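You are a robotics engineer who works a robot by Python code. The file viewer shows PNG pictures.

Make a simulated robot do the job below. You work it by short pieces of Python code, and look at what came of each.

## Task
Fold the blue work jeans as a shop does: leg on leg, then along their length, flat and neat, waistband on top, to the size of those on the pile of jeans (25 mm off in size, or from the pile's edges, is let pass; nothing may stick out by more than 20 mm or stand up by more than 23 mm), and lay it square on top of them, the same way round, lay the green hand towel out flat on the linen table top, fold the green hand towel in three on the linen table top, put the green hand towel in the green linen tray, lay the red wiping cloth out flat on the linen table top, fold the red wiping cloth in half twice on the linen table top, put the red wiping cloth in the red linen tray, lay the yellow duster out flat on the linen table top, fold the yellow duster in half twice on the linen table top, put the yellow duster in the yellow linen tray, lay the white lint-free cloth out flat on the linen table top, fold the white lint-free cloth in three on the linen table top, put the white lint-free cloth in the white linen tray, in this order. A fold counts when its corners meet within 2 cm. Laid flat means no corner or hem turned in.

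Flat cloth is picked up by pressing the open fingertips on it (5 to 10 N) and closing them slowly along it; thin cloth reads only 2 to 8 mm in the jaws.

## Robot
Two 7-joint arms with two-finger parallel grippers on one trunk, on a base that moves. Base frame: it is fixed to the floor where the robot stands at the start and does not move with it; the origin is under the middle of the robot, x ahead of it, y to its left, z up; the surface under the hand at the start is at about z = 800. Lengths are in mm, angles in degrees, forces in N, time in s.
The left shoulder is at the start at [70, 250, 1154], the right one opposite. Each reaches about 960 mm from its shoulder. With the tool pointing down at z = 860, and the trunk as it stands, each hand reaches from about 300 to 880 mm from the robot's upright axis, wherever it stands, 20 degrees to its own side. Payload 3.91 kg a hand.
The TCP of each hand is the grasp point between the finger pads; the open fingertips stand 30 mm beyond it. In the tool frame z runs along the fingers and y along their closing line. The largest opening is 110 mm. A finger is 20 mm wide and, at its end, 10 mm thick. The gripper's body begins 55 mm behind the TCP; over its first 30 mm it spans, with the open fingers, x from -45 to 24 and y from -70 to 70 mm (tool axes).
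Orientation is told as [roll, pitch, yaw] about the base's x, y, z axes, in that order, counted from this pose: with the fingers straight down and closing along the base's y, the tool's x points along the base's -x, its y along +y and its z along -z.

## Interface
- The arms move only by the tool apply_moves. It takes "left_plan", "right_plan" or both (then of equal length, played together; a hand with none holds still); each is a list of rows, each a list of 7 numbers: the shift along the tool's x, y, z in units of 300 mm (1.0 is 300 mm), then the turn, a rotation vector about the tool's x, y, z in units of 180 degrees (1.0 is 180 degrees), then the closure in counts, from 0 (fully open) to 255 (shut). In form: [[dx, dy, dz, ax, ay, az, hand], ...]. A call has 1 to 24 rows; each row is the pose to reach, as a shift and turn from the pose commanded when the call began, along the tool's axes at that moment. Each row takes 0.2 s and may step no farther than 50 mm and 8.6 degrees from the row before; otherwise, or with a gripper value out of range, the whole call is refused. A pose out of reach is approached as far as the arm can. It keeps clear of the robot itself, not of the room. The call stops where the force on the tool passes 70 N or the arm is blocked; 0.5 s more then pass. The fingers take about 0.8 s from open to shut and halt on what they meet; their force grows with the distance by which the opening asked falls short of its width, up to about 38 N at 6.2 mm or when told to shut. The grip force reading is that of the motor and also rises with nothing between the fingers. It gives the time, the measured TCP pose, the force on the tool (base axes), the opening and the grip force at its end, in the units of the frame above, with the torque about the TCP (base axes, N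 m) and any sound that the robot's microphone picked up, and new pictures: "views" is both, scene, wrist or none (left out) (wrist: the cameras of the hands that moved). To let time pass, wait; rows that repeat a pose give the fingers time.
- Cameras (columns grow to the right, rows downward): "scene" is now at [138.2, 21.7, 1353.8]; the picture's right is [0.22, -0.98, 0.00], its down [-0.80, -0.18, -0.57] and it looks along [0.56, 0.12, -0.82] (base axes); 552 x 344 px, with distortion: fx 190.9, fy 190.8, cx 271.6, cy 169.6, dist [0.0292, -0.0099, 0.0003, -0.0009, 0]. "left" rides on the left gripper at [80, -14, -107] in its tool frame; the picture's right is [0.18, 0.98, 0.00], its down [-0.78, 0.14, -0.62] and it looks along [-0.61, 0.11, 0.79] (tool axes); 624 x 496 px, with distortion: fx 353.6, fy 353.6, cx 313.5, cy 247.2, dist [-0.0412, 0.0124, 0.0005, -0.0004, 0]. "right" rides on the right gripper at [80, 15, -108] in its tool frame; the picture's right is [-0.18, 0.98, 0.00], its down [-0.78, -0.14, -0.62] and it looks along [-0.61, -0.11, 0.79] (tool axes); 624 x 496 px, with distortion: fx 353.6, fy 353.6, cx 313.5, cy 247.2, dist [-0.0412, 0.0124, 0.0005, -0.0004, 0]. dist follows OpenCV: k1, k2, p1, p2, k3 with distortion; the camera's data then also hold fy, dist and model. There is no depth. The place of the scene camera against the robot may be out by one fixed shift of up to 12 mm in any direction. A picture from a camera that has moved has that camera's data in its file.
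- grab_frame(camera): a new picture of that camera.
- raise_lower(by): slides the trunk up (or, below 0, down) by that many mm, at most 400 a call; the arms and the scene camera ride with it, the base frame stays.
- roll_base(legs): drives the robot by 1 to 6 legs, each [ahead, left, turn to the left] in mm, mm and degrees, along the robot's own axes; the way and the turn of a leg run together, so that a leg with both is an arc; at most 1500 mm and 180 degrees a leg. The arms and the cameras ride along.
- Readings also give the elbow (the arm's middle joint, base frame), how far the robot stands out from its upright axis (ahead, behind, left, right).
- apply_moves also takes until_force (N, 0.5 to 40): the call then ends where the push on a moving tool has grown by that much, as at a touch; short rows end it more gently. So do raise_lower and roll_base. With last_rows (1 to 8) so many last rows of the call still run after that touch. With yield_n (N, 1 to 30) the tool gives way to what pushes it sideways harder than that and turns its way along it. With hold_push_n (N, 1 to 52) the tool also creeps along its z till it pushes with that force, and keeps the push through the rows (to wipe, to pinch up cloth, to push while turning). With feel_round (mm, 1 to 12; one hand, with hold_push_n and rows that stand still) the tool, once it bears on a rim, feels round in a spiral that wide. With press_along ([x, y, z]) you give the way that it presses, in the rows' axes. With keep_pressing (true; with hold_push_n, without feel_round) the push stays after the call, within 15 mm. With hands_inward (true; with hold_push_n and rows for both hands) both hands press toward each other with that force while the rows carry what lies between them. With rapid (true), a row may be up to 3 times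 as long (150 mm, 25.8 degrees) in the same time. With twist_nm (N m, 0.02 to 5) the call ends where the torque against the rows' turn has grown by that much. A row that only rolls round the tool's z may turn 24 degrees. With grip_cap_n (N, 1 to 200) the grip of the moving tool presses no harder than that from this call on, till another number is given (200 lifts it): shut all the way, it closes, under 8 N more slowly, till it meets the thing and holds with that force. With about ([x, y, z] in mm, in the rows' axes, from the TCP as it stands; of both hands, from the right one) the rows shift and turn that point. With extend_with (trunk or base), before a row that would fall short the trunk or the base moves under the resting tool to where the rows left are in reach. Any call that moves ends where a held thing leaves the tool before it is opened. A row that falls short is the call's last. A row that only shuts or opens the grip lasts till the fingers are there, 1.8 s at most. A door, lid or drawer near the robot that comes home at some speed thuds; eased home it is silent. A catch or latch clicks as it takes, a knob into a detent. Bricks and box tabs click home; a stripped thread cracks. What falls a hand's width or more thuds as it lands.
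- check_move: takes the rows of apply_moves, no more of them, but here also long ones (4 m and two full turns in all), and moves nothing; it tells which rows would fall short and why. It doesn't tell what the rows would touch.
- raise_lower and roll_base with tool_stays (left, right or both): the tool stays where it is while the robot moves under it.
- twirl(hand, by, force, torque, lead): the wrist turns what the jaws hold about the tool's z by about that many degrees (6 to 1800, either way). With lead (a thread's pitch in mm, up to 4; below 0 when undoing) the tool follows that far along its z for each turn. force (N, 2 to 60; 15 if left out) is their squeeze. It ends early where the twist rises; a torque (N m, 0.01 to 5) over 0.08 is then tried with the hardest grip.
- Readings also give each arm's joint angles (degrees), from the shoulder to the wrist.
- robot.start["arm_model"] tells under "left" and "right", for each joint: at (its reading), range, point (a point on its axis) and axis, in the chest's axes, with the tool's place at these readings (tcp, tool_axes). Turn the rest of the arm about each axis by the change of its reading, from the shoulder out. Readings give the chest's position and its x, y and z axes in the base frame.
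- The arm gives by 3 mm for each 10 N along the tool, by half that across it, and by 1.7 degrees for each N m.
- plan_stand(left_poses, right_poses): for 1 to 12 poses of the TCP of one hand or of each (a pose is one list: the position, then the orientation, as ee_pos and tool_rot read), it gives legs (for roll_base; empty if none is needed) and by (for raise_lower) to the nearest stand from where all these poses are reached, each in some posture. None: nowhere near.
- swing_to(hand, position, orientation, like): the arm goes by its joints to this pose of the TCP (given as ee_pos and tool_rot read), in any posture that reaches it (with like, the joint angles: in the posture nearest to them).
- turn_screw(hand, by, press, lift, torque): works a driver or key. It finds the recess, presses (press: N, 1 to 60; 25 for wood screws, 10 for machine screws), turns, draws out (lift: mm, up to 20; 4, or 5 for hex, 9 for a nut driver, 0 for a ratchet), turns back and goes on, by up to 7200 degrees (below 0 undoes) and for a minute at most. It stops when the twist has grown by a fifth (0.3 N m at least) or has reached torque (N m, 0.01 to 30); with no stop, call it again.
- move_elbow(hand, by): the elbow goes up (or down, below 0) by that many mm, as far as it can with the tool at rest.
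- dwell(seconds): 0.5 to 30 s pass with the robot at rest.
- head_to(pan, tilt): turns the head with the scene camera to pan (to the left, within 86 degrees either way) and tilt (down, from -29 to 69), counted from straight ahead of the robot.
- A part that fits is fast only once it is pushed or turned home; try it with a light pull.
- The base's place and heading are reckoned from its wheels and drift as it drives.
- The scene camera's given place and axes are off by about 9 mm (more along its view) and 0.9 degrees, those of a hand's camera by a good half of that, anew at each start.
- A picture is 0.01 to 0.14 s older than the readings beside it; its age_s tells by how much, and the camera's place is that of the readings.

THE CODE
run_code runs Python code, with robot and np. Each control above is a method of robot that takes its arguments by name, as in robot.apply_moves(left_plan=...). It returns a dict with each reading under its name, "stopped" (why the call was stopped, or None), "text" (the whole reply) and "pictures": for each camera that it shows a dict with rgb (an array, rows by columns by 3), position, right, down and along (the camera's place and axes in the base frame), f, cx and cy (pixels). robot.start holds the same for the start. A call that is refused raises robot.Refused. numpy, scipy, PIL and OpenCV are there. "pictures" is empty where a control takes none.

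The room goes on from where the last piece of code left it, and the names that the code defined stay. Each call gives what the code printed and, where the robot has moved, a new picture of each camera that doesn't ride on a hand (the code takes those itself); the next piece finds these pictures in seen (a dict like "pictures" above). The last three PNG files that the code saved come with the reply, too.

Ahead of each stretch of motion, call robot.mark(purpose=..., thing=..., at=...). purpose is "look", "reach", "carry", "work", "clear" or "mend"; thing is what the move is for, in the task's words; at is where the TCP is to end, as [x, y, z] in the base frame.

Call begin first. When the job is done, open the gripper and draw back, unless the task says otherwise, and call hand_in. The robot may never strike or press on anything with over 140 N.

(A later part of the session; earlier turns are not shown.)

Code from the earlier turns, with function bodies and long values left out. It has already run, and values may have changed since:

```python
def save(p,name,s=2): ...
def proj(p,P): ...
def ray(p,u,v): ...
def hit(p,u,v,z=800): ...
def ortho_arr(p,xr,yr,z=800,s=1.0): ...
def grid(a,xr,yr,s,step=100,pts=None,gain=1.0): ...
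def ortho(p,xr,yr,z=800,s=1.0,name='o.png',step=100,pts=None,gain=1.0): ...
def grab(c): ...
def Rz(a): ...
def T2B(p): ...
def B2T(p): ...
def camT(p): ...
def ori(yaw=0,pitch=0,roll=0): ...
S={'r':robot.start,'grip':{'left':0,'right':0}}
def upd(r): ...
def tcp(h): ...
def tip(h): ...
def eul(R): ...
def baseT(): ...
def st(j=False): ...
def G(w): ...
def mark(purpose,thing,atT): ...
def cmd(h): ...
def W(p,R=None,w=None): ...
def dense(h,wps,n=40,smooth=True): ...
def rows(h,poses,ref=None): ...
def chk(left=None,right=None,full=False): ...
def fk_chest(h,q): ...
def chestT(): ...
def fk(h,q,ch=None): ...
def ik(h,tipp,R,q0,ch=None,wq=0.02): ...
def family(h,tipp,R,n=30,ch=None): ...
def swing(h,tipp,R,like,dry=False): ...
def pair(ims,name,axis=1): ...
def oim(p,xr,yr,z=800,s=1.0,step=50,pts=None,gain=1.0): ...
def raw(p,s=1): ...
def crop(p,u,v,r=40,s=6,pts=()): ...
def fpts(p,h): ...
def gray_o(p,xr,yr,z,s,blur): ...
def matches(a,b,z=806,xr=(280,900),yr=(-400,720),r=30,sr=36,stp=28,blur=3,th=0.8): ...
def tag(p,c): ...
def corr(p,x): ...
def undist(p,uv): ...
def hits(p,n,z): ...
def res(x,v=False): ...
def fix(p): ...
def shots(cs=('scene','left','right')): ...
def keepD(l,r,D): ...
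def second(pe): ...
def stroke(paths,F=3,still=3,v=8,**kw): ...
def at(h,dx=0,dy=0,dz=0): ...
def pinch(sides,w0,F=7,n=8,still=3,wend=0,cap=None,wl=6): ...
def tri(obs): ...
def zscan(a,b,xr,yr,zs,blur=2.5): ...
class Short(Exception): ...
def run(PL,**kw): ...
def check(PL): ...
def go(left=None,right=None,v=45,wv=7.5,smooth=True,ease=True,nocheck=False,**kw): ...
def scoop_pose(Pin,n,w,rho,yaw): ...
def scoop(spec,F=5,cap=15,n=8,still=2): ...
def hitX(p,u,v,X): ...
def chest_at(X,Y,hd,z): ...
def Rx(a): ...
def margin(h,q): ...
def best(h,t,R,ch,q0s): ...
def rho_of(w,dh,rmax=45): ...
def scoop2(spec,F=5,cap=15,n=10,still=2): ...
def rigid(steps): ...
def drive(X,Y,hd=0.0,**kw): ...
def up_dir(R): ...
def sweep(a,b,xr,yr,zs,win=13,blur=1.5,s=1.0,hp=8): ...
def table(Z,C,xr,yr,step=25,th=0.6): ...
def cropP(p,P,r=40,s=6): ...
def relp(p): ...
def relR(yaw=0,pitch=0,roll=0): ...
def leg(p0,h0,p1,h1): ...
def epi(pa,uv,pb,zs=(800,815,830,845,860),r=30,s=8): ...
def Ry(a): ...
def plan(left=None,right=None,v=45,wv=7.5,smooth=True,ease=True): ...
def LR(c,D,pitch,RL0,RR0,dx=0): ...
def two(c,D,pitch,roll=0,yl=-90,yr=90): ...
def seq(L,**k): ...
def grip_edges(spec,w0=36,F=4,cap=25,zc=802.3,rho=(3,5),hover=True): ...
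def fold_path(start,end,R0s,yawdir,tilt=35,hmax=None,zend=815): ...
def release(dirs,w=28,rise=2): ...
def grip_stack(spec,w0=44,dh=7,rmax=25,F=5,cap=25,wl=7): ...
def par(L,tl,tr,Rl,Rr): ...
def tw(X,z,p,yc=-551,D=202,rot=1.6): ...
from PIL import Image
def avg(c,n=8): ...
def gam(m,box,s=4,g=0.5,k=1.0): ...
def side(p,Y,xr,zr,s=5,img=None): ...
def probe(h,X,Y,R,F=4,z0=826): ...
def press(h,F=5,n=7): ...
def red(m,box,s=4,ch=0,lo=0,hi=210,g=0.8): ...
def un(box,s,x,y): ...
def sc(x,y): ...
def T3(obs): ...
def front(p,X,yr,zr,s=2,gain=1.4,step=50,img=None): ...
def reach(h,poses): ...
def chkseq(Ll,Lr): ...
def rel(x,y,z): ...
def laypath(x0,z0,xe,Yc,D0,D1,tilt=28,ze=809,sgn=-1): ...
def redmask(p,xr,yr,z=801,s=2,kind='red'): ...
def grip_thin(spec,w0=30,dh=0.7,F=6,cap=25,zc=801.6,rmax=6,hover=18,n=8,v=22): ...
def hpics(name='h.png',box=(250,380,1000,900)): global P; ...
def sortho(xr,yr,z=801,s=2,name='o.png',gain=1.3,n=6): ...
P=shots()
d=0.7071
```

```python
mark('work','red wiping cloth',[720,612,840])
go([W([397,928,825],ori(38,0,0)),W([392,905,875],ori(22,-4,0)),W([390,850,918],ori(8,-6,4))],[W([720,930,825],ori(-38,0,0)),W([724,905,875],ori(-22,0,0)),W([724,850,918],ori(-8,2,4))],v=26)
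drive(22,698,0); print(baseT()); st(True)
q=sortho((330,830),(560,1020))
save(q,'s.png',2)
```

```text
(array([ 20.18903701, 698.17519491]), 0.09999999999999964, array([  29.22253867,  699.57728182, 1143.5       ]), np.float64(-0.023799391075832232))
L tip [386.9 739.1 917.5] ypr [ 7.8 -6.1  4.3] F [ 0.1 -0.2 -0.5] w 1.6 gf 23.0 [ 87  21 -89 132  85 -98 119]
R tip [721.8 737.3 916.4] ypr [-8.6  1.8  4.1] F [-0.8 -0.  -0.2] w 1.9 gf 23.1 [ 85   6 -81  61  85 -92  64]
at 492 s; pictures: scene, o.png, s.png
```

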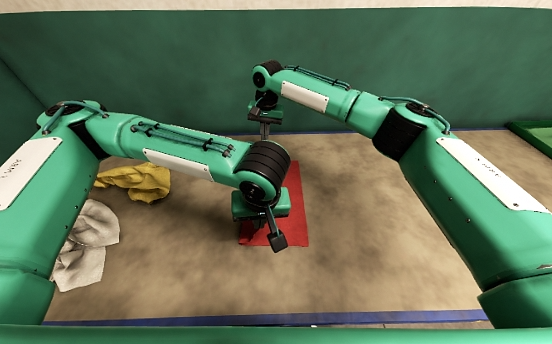

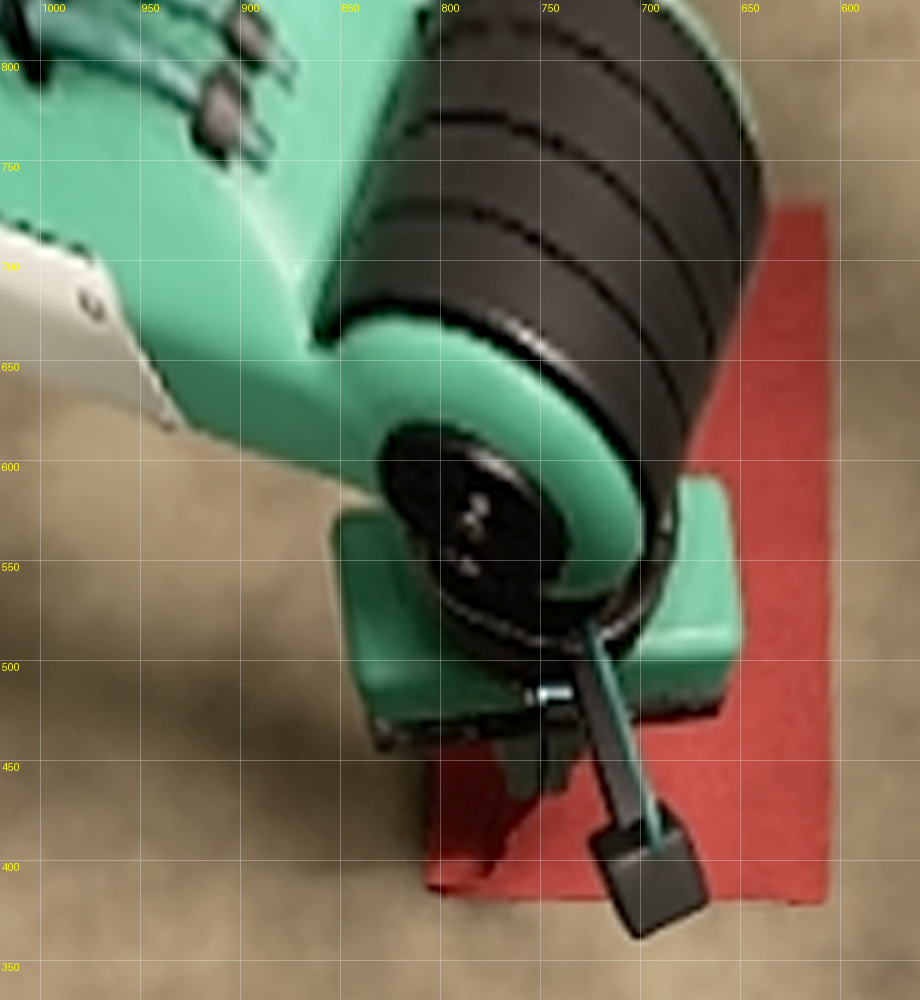

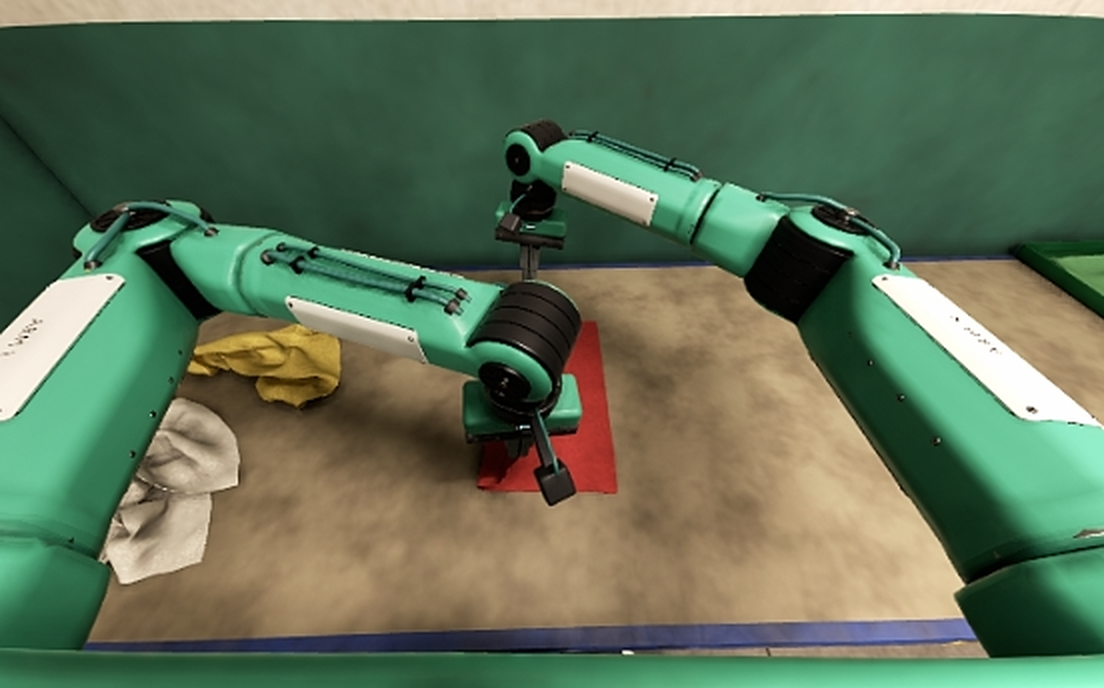

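```python
def tiltR(n,tilt,yaw): return scoop_pose([0,0,0],n,0,tilt,yaw)[1]
Ll=[W([387,690,895],tiltR([-.3,-1],10,-12)),W([386,640,848],tiltR([-.7,-1],18,-30)),W([386,618,822],tiltR([-1,-1],24,-43)),W([386,614,811],tiltR([-1,-1],25,-45))]
Lr=[W([721,690,895],tiltR([.3,-1],10,12)),W([720,640,848],tiltR([.7,-1],18,30)),W([719,618,822],tiltR([1,-1],24,43)),W([719,614,811],tiltR([1,-1],25,45))]
go(Ll,Lr,v=22); st(True)
hpics(box=(150,300,900,992))
q=sortho((330,830),(560,1020))
```

```text
L tip [385.1 614.8 811.6] ypr [-44.9  -0.1  25. ] F [-0.4  0.2  0.6] w 1.6 gf 23.0 [  88  -10 -109  110   75  -98   77]
R tip [718.9 614.5 810.5] ypr [44.7  0.2 25. ] F [0.6 0.2 0. ] w 1.9 gf 23.0 [ 73  17 -75  53  96 -92 -10]
["left joints allow a turn about the tool's z of: [250.0, -100.0]", "right joints allow a turn about the tool's z of: [180.0, -160.0]"]
at 495 s; pictures: scene, h.png, o.png
```

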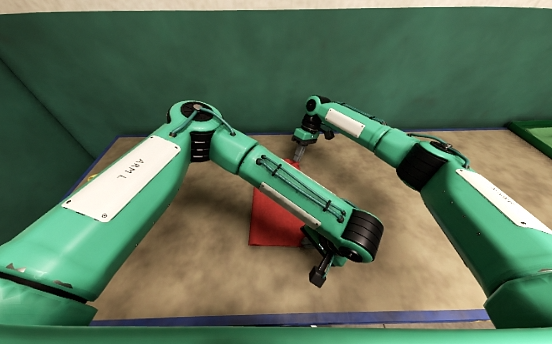

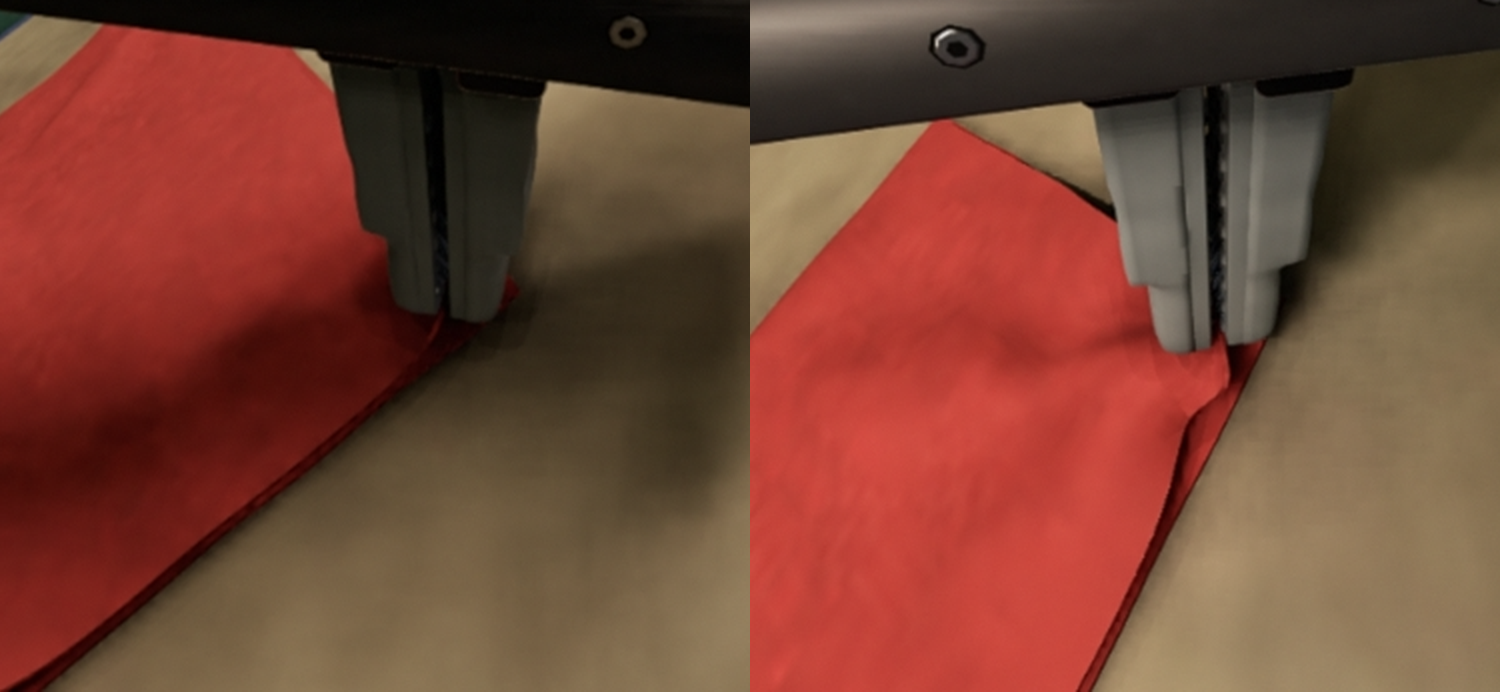

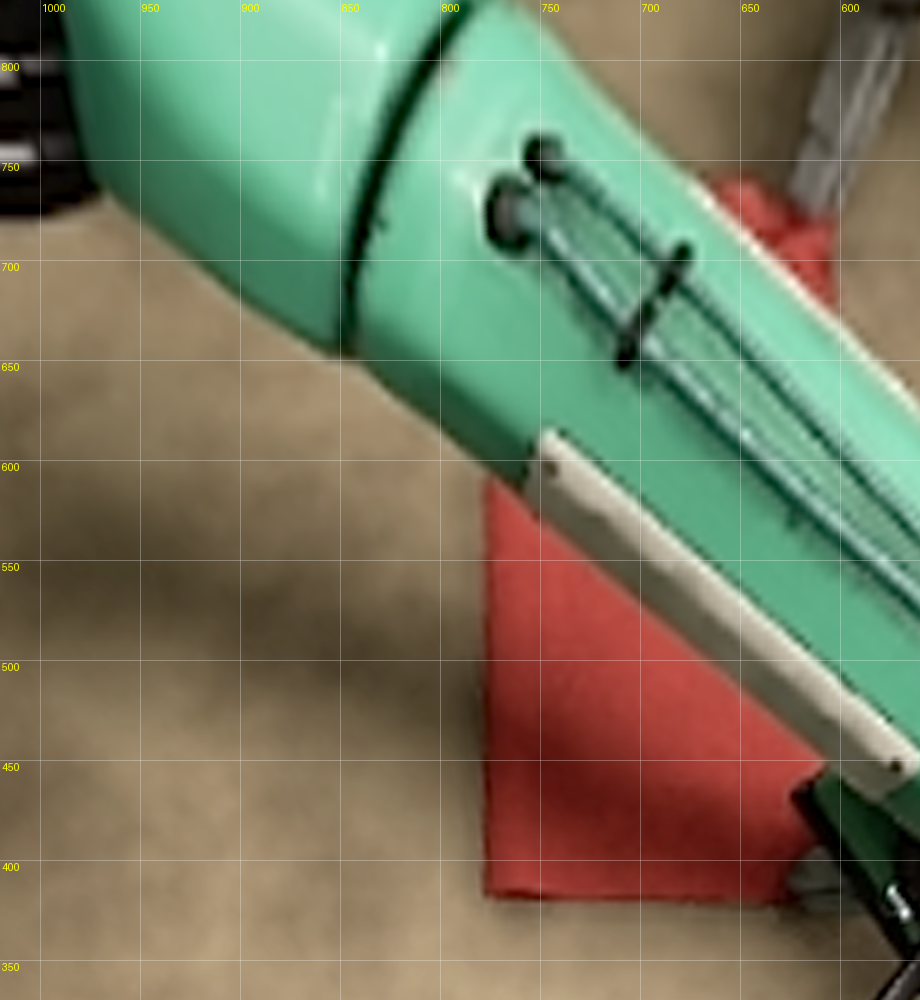

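```python
mark('clear','red wiping cloth',[400,780,900])
release({'left':np.array([-d,-d]),'right':np.array([d,-d])},w=18,rise=2)
tl,tr=at('left'),at('right')
Ll=[W(tl+[-3,-3,28],None,24),W([400,700,895],ori(-75,0,5),36),W([395,790,885],ori(-110,-5,0),46)]
Lr=[W(tr+[3,-3,28],None,24),W([570,580,895],ori(75,0,0),36),W([395,590,885],ori(110,-5,0),46)]
chk(Ll,Lr)
go(Ll,Lr,v=36); st(True)
q=sortho((330,780),(560,830),s=2.2)
hpics(box=(0,200,1248,992))
```

```text
12 rows; every row is in reach
L tip [393.4 788.6 885.6] ypr [-1.1e+02 -5.0e+00  1.0e-01] F [-1.  -0.6  0.7] w 45.6 gf 0.1 [ 90  37 -97 134  86 -80 -13]
R tip [393.7 588.3 883.3] ypr [110.3  -5.1  -0.2] F [ 0.2  0.8 -0.8] w 45.9 gf 0.1 [ 76  41 -82 136  82 -91 -17]
["left joints allow a turn about the tool's z of: [160.0, -180.0]", "right joints allow a turn about the tool's z of: [190.0, -150.0]"]
at 499 s; pictures: scene, o.png
```

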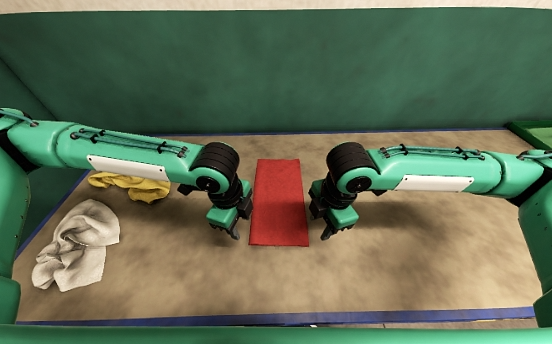

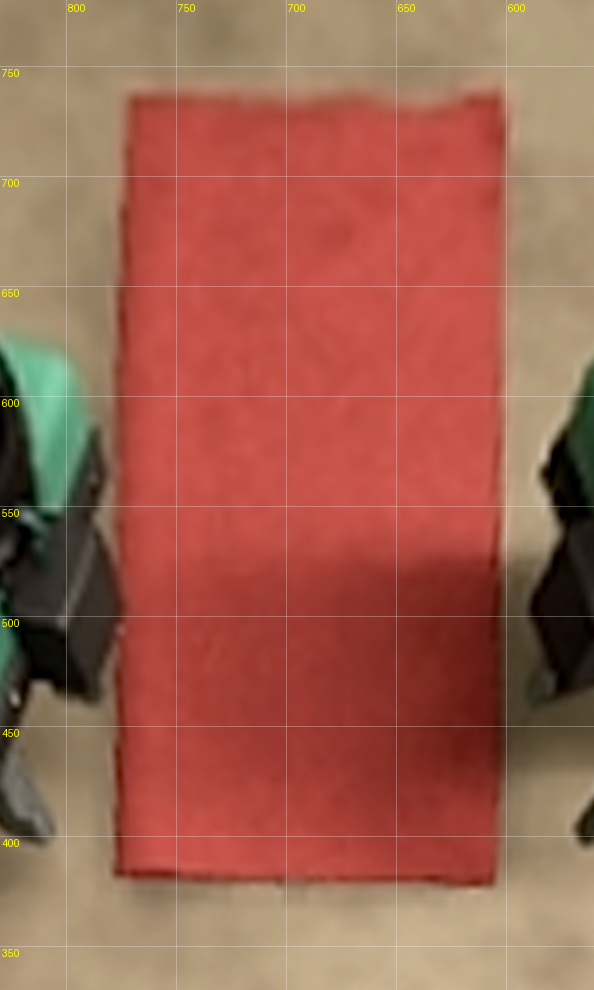

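```python
pair([raw(P['left'],1).rotate(180),raw(P['right'],1).rotate(180)],'h.png')
pair([oim(P['left'],(350,450),(720,810),802,6,gain=1.8,step=10),oim(P['right'],(350,450),(570,660),802,6,gain=1.8,step=10)],'o2.png')
for yaw in (135,125,115):
  for bite in (30,):
    a=np.radians(yaw-90); nl=np.array([-np.cos(a),np.sin(a)]); nr=nl*[1,-1]
    pl=np.array([381,777])-nl*bite; pr=np.array([378,605])-nr*bite
    print(yaw,pl,pr,chkseq([W(np.r_[pl,840],ori(-yaw)),W(np.r_[pl,802],ori(-yaw))],[W(np.r_[pr,840],ori(yaw)),W(np.r_[pr,802],ori(yaw))])[:300])
```

```text
135 [402.21320344 755.78679656] [399.21320344 626.21320344] every row is in reach
125 [405.57456133 759.79270691] [402.57456133 622.20729309] every row is in reach
115 [408.18923361 764.32145215] [405.18923361 617.67854785] every row is in reach
at 499 s; pictures: scene, h.png, o2.png
```

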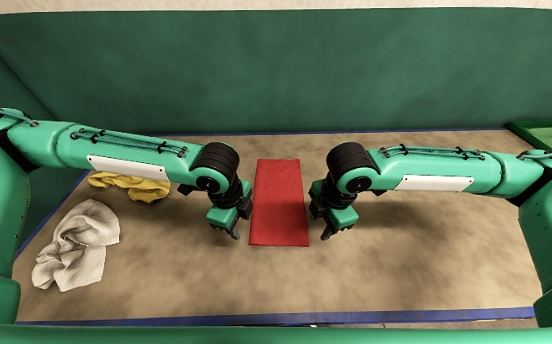

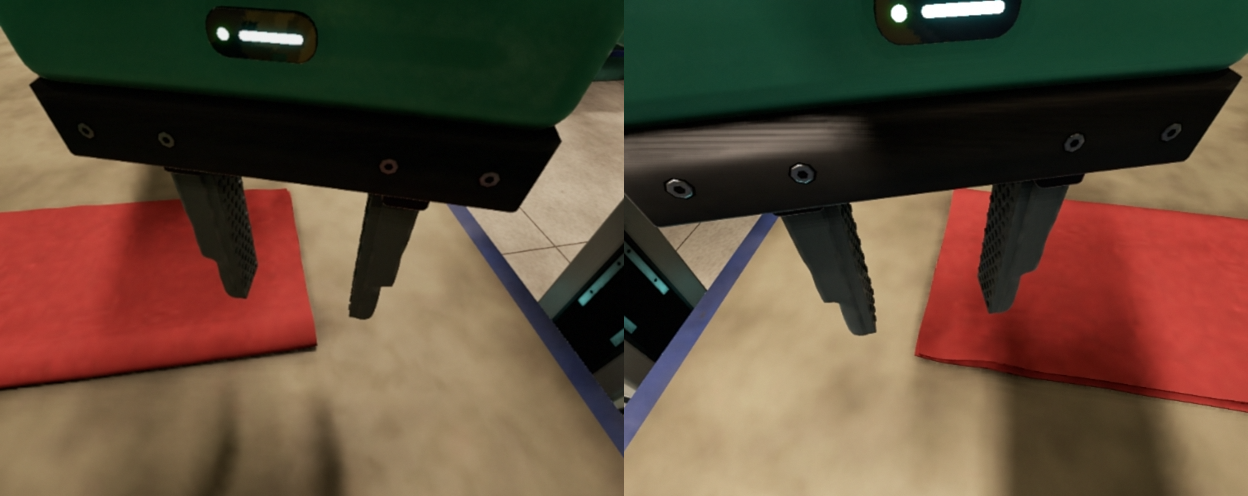

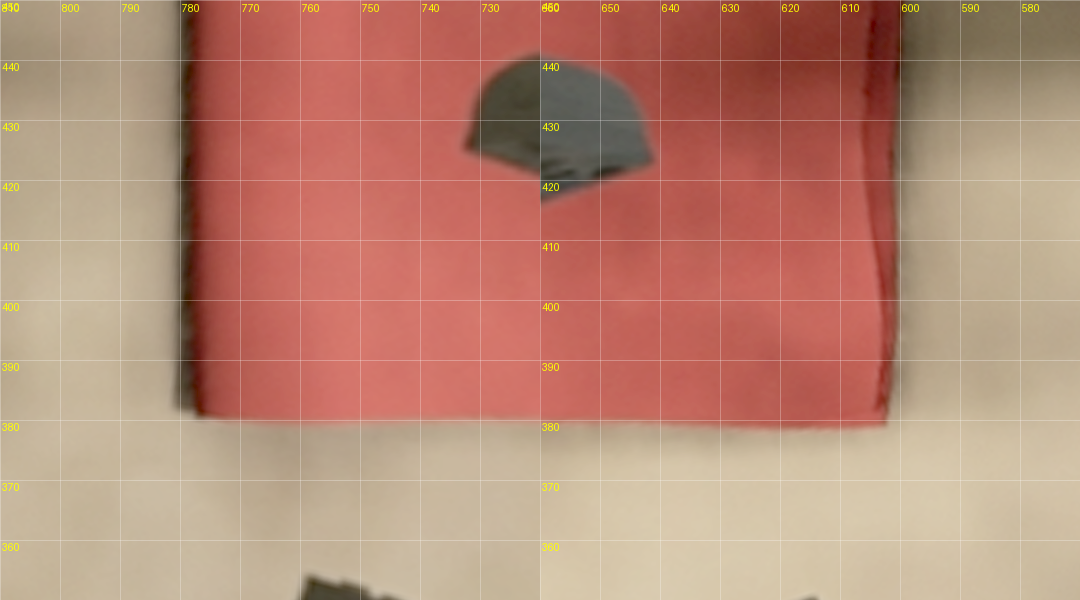

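```python
def scoop3(spec,wa,wb,F=7,cap=25,n=5,still=2,last=False):
    "spec: hand -> (n,dh,rmax,yaw); closes from wa to wb, the inner finger stays"
    PL={}
    for h,(nn,dh,rm,yaw) in spec.items():
        t0,_=scoop_pose([0,0,0],nn,wa,rho_of(wa,dh,rm),yaw); Pin=at(h)-t0; L=[]
        for i in [0]*still+list(range(1,n+1))+([n] if last else []):
            w=wa+(wb-wa)*i/n; we=max(w,3)
            t,R=scoop_pose(Pin,nn,we,rho_of(we,dh,rm),yaw); L.append((t-30*R[:,2],R,G(w)))
        PL[h]=L
    return run(PL,grip_cap_n=cap,hold_push_n=F)
nl=np.array([-.866,.5]); nr=np.array([-.866,-.5])
spec={'left':(nl,0.6,4,-120),'right':(nr,0.6,4,120)}
pins={'left':np.array([380.5,777])-nl*36,'right':np.array([379,602.5])-nr*36}
T={h:scoop_pose(np.r_[pins[h],802.3],s[0],48,rho_of(48,s[1],s[2]),s[3]) for h,s in spec.items()}
mark('reach','red wiping cloth',[390,690,832])
go(**{h:[W(t+[0,0,22],R,48),W(t+[0,0,0.6],R,48)] for h,(t,R) in T.items()},v=24)
scoop3(spec,48,20,n=6); st()
hpics()
```

```text
L tip [403.2 765.2 801.4] ypr [-1.201e+02  1.000e-01  9.000e-01] F [-1.2  1.1  5.5] w 22.8 gf 0.1 
R tip [401.1 615.7 802.1] ypr [119.9  -0.2  -1.6] F [-0.9  0.1  7. ] w 22.1 gf 0.3 
["left joints allow a turn about the tool's z of: [160.0, -200.0]", "right joints allow a turn about the tool's z of: [210.0, -160.0]"]
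at 504 s; pictures: scene, h.png
```

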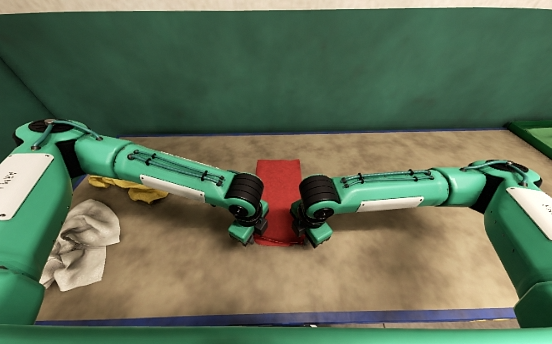

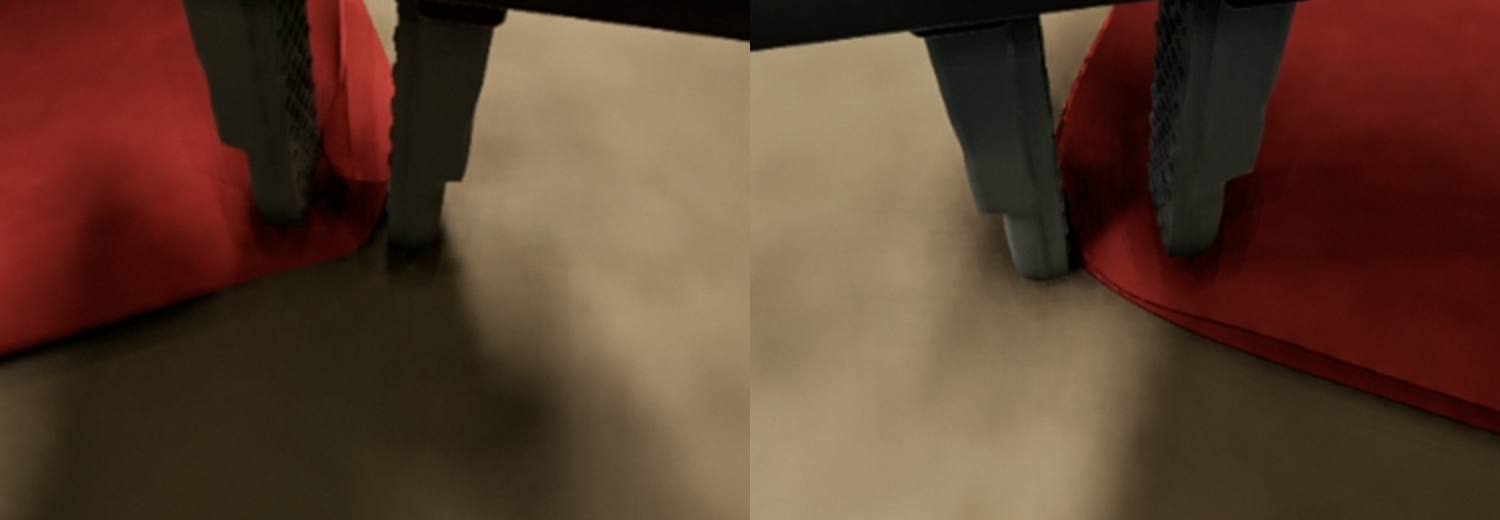

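```python
scoop3(spec,20,0,n=5,still=0,last=True,F=6); st()
hpics()
Image.fromarray(np.clip(avg('scene',6)*1.3,0,255).astype(np.uint8)).crop((235,205,325,265)).resize((990,660),Image.BICUBIC).save('c.png')
```

```text
L tip [411.2 761.9 802.5] ypr [-119.8    0.     3.5] F [-0.6  0.4  8.6] w 2.5 gf 21.8 
R tip [408.5 620.2 802.7] ypr [120.2   0.   -3.6] F [-0.4  0.1  7. ] w 2.1 gf 22.8 
["left joints allow a turn about the tool's z of: [160.0, -210.0]", "right joints allow a turn about the tool's z of: [210.0, -160.0]"]
at 505 s; pictures: scene, h.png, c.png
```

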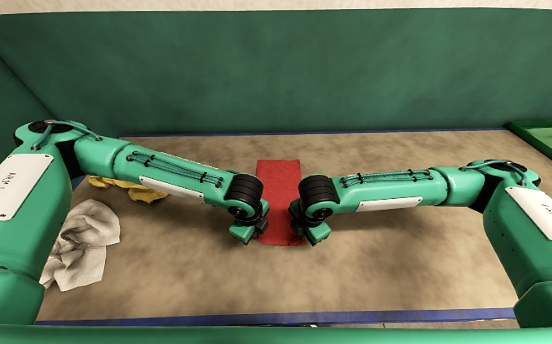

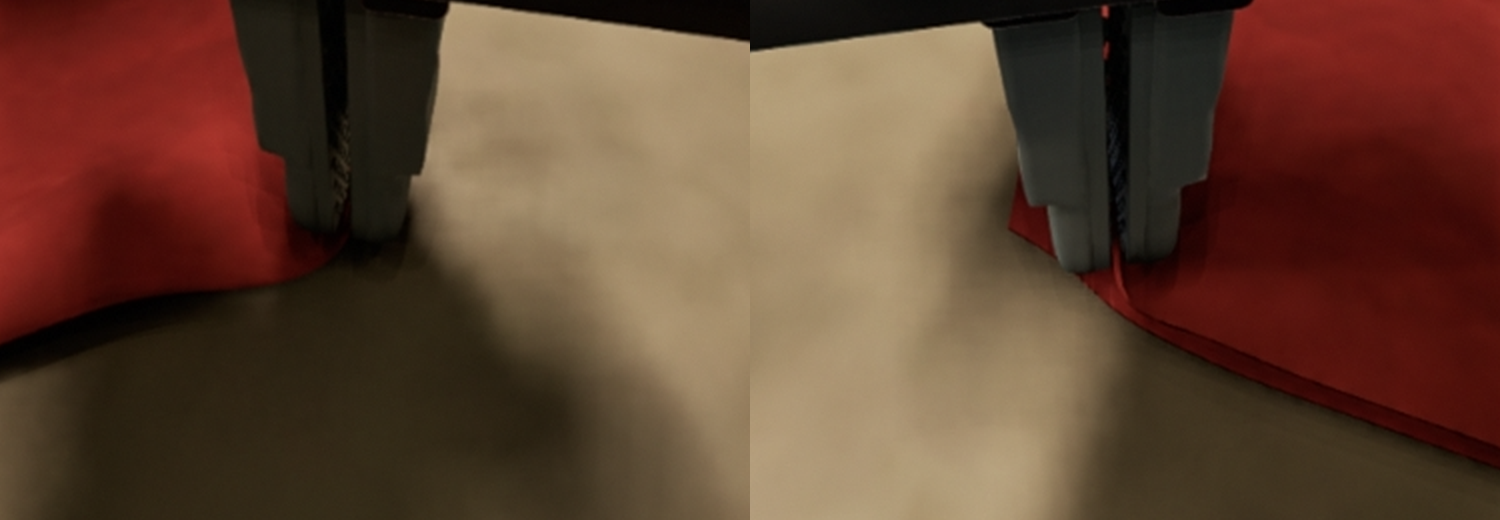

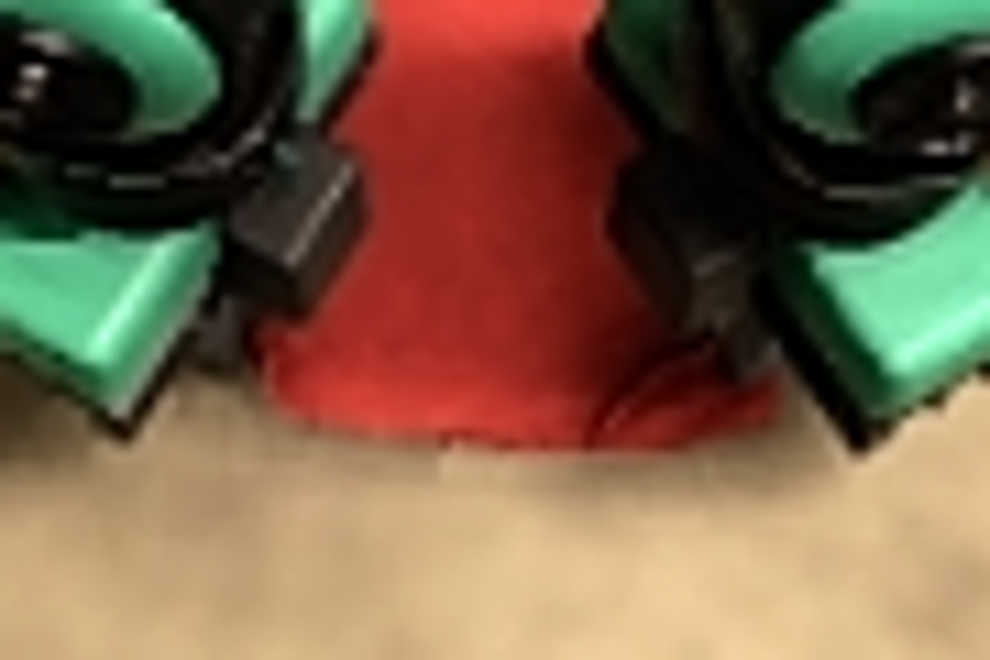

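```python
mark('mend','red wiping cloth',[392,610,832])
spec2={'right':(nr,1.6,8,120)}
t,R=scoop_pose(np.r_[pins['right'],802.6],nr,50,rho_of(50,1.6,8),120)
go(None,[W(at('right',0,0,6),None,4),W(t+[0,0,10],R,50)],v=10,ease=False)
P=shots(('right',))
pair([raw(P['right'],2).rotate(180).crop((250,380,1000,900)),oim(P['right'],(360,447),(580,660),802,6,gain=1.8,step=10)],'h.png')
```

```text
at 507 s; pictures: scene, h.png
```

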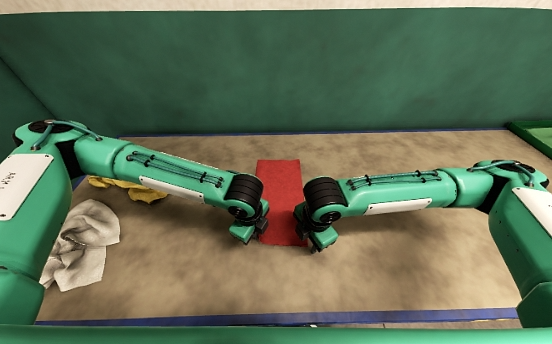

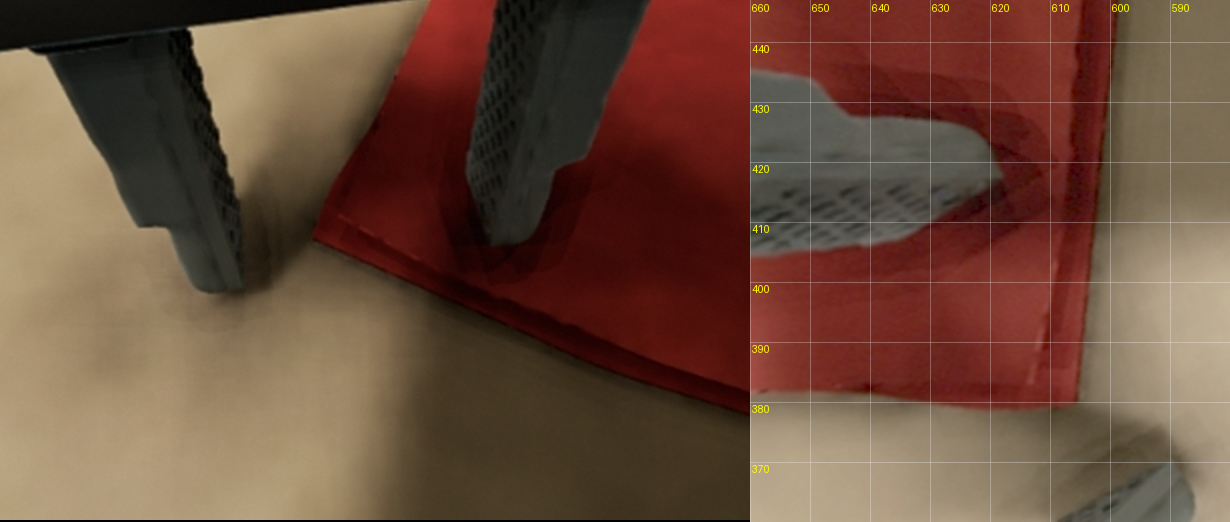

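```python
pins['right']=np.array([380,605.5])-nr*36
t,R=scoop_pose(np.r_[pins['right'],802.6],nr,48,rho_of(48,1.6,8),120)
mark('reach','red wiping cloth',[410,622,832])
go(None,[W(t+[0,0,0.5],R,48)],v=8,ease=False)
scoop3(spec2,48,0,n=11,last=True,F=7); st()
hpics()
```

```text
L tip [411.4 761.8 802.5] ypr [-119.7    0.     3.7] F [-1.1  0.3  8.2] w 2.5 gf 22.3 
R tip [411.4 624.7 802.6] ypr [120.2  -0.2  -7.7] F [-1.2 -1.   7.3] w 3.0 gf 22.8 
["right joints allow a turn about the tool's z of: [210.0, -180.0]"]
at 512 s; pictures: scene, h.png
```

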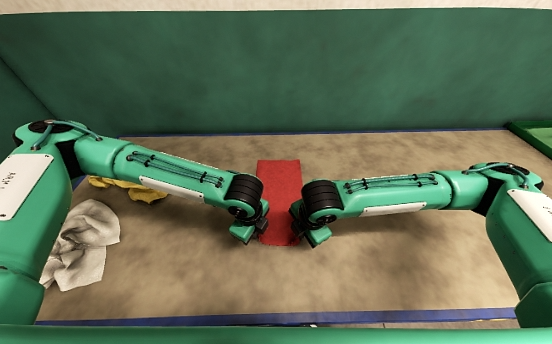

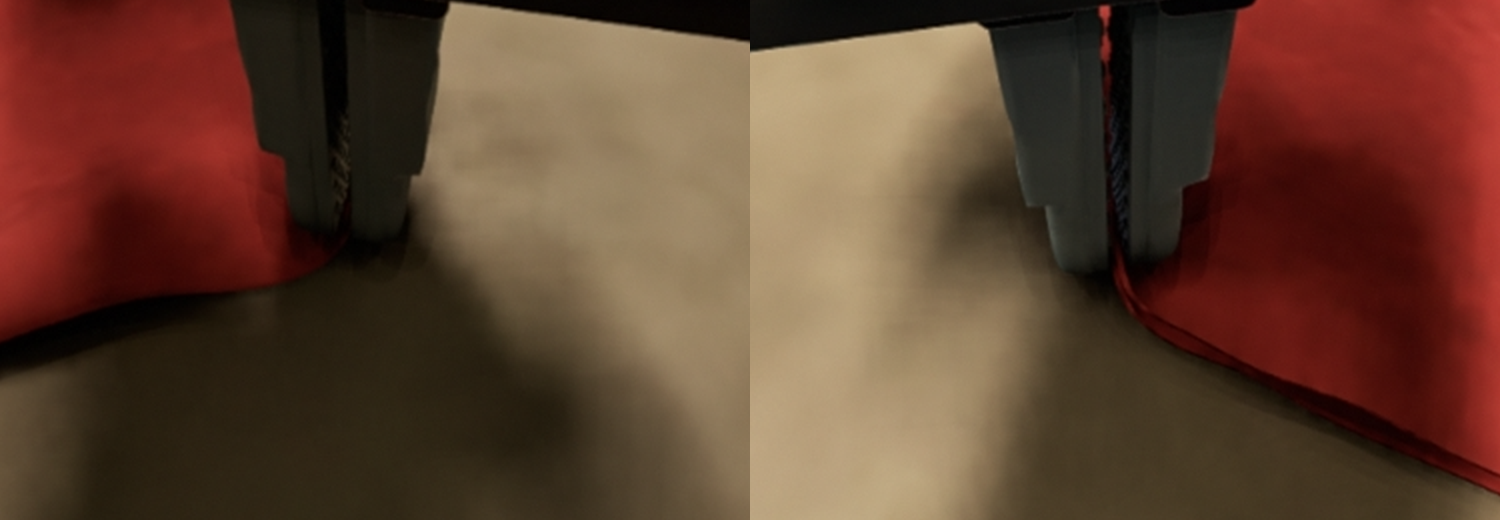

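```python
def fold2(start,end,a0,tilt=25,H=None,ze=813,sgn=1):
    "two hands side by side, fold along X (sgn=+1 away); a0: the jaws' angle off the fold's direction"
    out={}
    for h,s in (('left',1),('right',-1)):
        a=np.array(start[h][:2],float); e=np.array(end[h],float); L=np.linalg.norm(e-a); Hh=H or 0.36*L; wp=[]
        for f,g,k,tl in [(0.03,0.25,0.9,-0.15),(0.2,0.75,0.5,0),(0.5,1,0,0.3),(0.78,0.75,-0.5,0.7),(0.95,0.33,-0.9,1),(1,None,-1,1)]:
            ang=np.radians(a0*k); yaw=-s*(90+sgn*a0*k)
            n=[sgn*np.cos(ang),-s*np.sin(ang)]
            R=scoop_pose([0,0,0],n,0,tilt*tl,yaw)[1]
            R=Rx(-s*8*(1-abs(k)))@R
            wp.append(W(np.r_[a+(e-a)*f,ze if g is None else max(ze,803+Hh*g)],R))
        out[h]=wp
    return out
FP=fold2({'left':at('left'),'right':at('right')},{'left':[709,758],'right':[703,624]},30,tilt=22)
for h in FP: print([np.round(w[1][:,2],2) for w in FP[h]])
chk(**FP)
```

```text
[array([ 0.05, -0.04, -1.  ]), array([ 0.  , -0.07, -1.  ]), array([-0.11, -0.14, -0.98]), array([-0.26, -0.14, -0.96]), array([-0.33, -0.18, -0.92]), array([-0.32, -0.19, -0.93])]
[array([ 0.05,  0.04, -1.  ]), array([ 0.  ,  0.07, -1.  ]), array([-0.11,  0.14, -0.98]), array([-0.26,  0.14, -0.96]), array([-0.33,  0.18, -0.92]), array([-0.32,  0.19, -0.93])]
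11 rows; every row is in reach
at 512 s; pictures: scene
```

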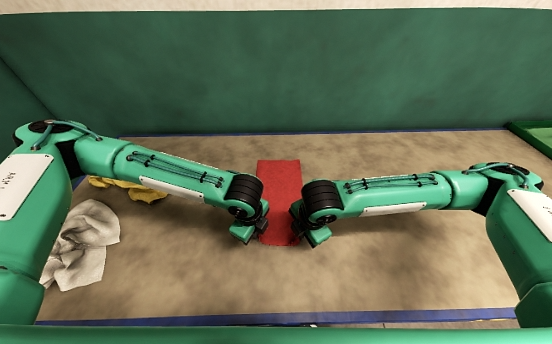

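```python
mark('work','red wiping cloth',[706,690,840])
go(**FP,v=24); st(True)
hpics(box=(100,300,1100,992))
q=sortho((480,780),(560,830),s=3)
```

```text
L tip [708.  757.7 812.6] ypr [-59.9  -0.3 -21.7] F [ 0.6 -0.3  0.6] w 2.3 gf 21.8 [ 81  13 -94  53 107 -88 -22]
R tip [702.5 622.6 813.4] ypr [60.2 -0.2 21.8] F [-0.8  0.2  0.4] w 2.9 gf 23.0 [ 74  16 -78  56  94 -95 -20]
["left joints allow a turn about the tool's z of: [150.0, -200.0]", "right joints allow a turn about the tool's z of: [190.0, -150.0]"]
at 516 s; pictures: scene, h.png, o.png
```

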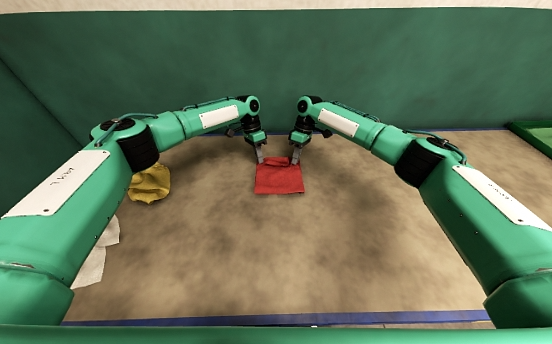

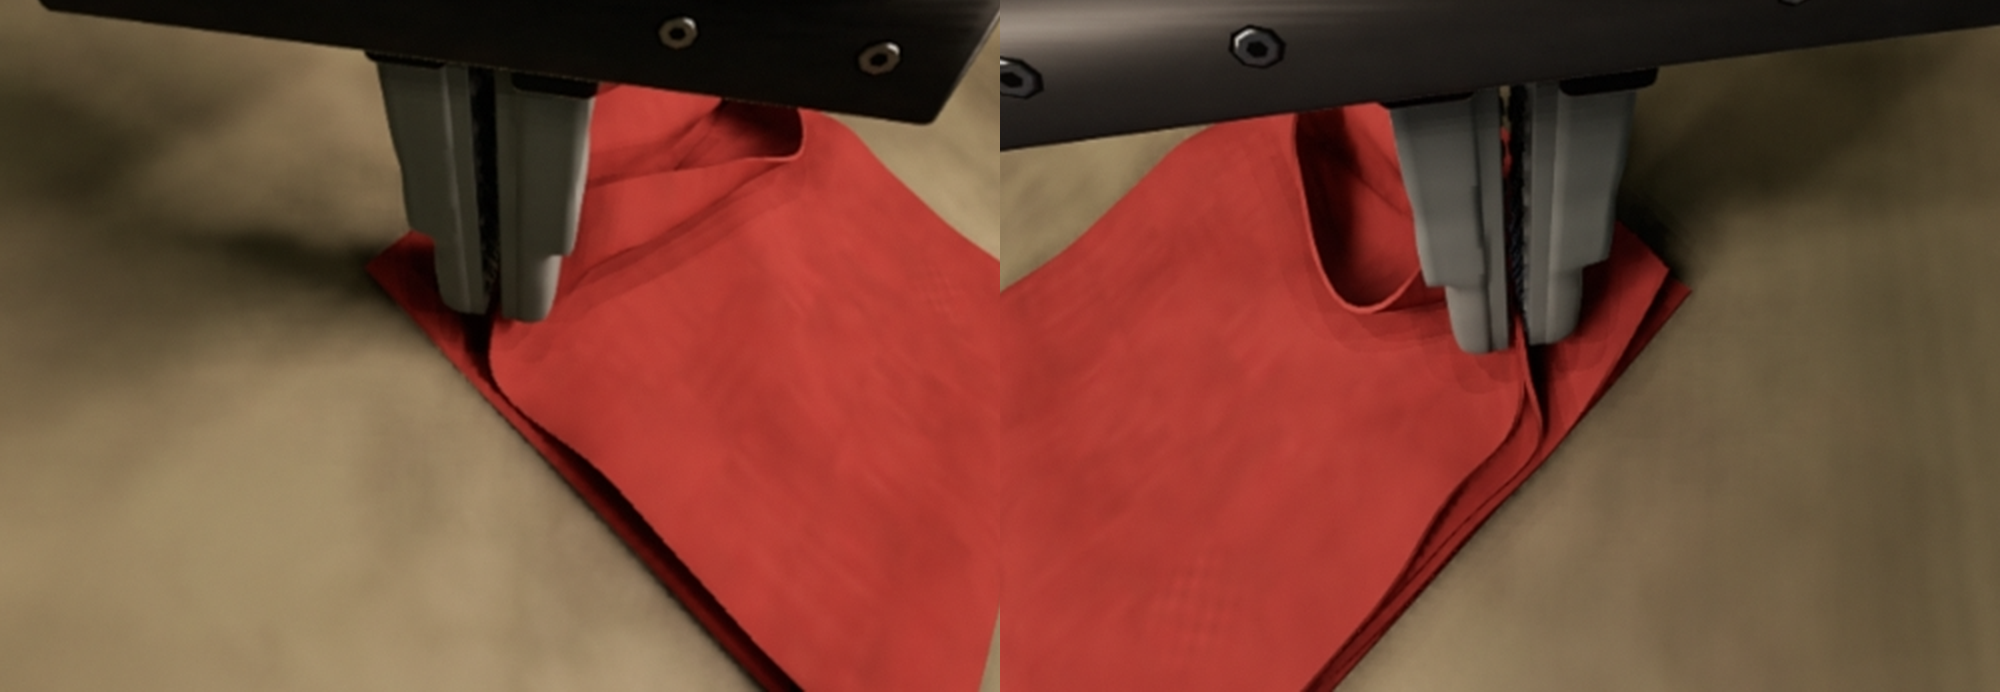

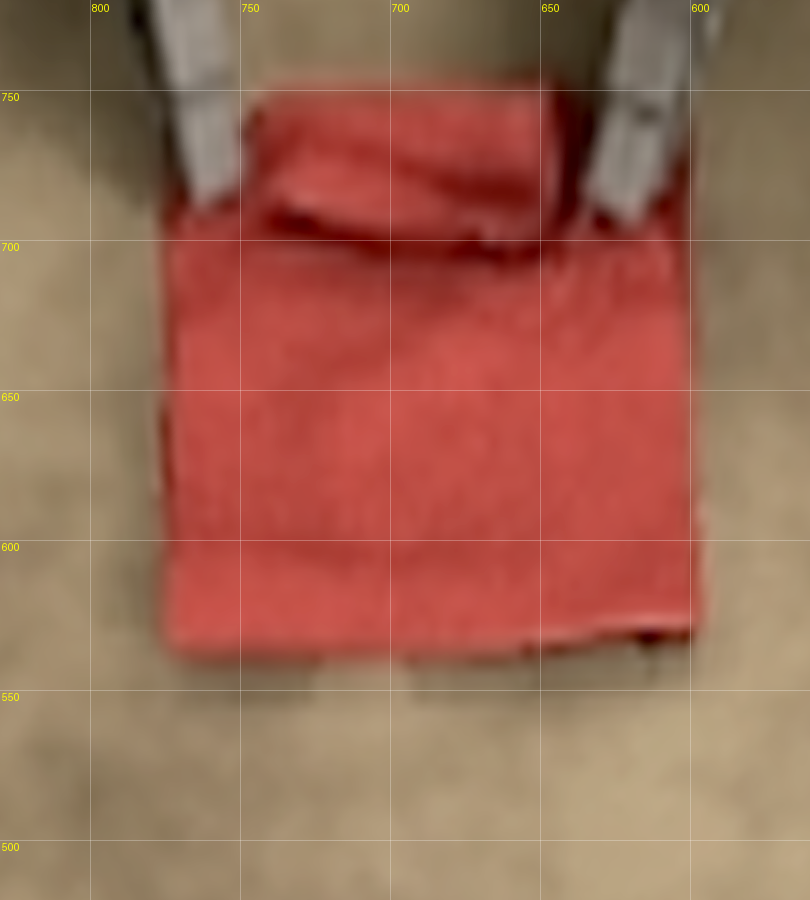

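```python
def endpose(tilt,ang,spread,dz,roll=0):
    o={}
    for h,s in (('left',1),('right',-1)):
        a=np.radians(ang); R=Rx(-s*roll)@scoop_pose([0,0,0],[np.cos(a),s*np.sin(a)],0,tilt,-s*(90-ang))[1]
        o[h]=[W(at(h,0,s*spread,dz),R)]
    return o
for args in [(45,30,2,2,0),(38,30,2,2,0),(32,30,2,2,0),(35,15,2,3,20),(30,10,2,3,25),(25,5,2,3,28)]:
    o=endpose(*args); print(args,np.round(o['left'][0][1][:,2],2),check(plan(o['left'],o['right'],20,6))[:100])
```

```text
(45, 30, 2, 2, 0) [-0.61 -0.35 -0.71] every row is in reach
(38, 30, 2, 2, 0) [-0.53 -0.31 -0.79] every row is in reach
(32, 30, 2, 2, 0) [-0.46 -0.26 -0.85] every row is in reach
(35, 15, 2, 3, 20) [-0.55 -0.42 -0.72] every row is in reach
(30, 10, 2, 3, 25) [-0.49 -0.44 -0.75] every row is in reach
(25, 5, 2, 3, 28) [-0.42 -0.46 -0.78] every row is in reach
at 516 s; pictures: scene
```

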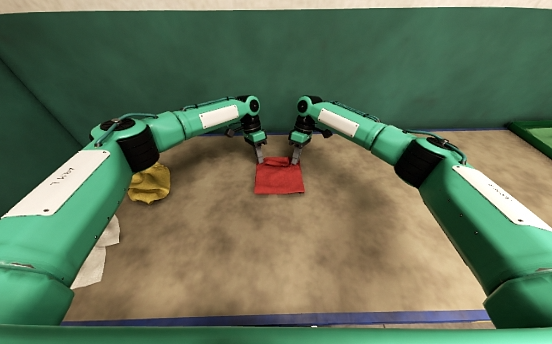

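```python
pts=fk('left',S['r']['left_joint angles'])[2]; print([np.round(np.linalg.norm(p-tip('left'))) for p in pts])
o=endpose(42,26,2,3,6); print(o['left'][0][1][:,2])
go(**o,v=20,wv=6); st()
hpics(box=(100,300,1100,992))
```

```text
[np.float64(706.0), np.float64(723.0), np.float64(627.0), np.float64(438.0), np.float64(343.0), np.float64(222.0), np.float64(167.0)]
[-0.60141061 -0.36940046 -0.70841272]
L tip [711.2 759.3 815.8] ypr [-63.8  -4.8 -43.8] F [ 0.8 -0.4  0. ] w 2.3 gf 22.0 
R tip [701.2 619.5 817.4] ypr [63.9 -5.6 44.6] F [ 0.4 -1.3 -0.2] w 2.9 gf 23.2 
["left joints allow a turn about the tool's z of: [120.0, -220.0]", "right joints allow a turn about the tool's z of: [210.0, -130.0]"]
at 519 s; pictures: scene, h.png
```

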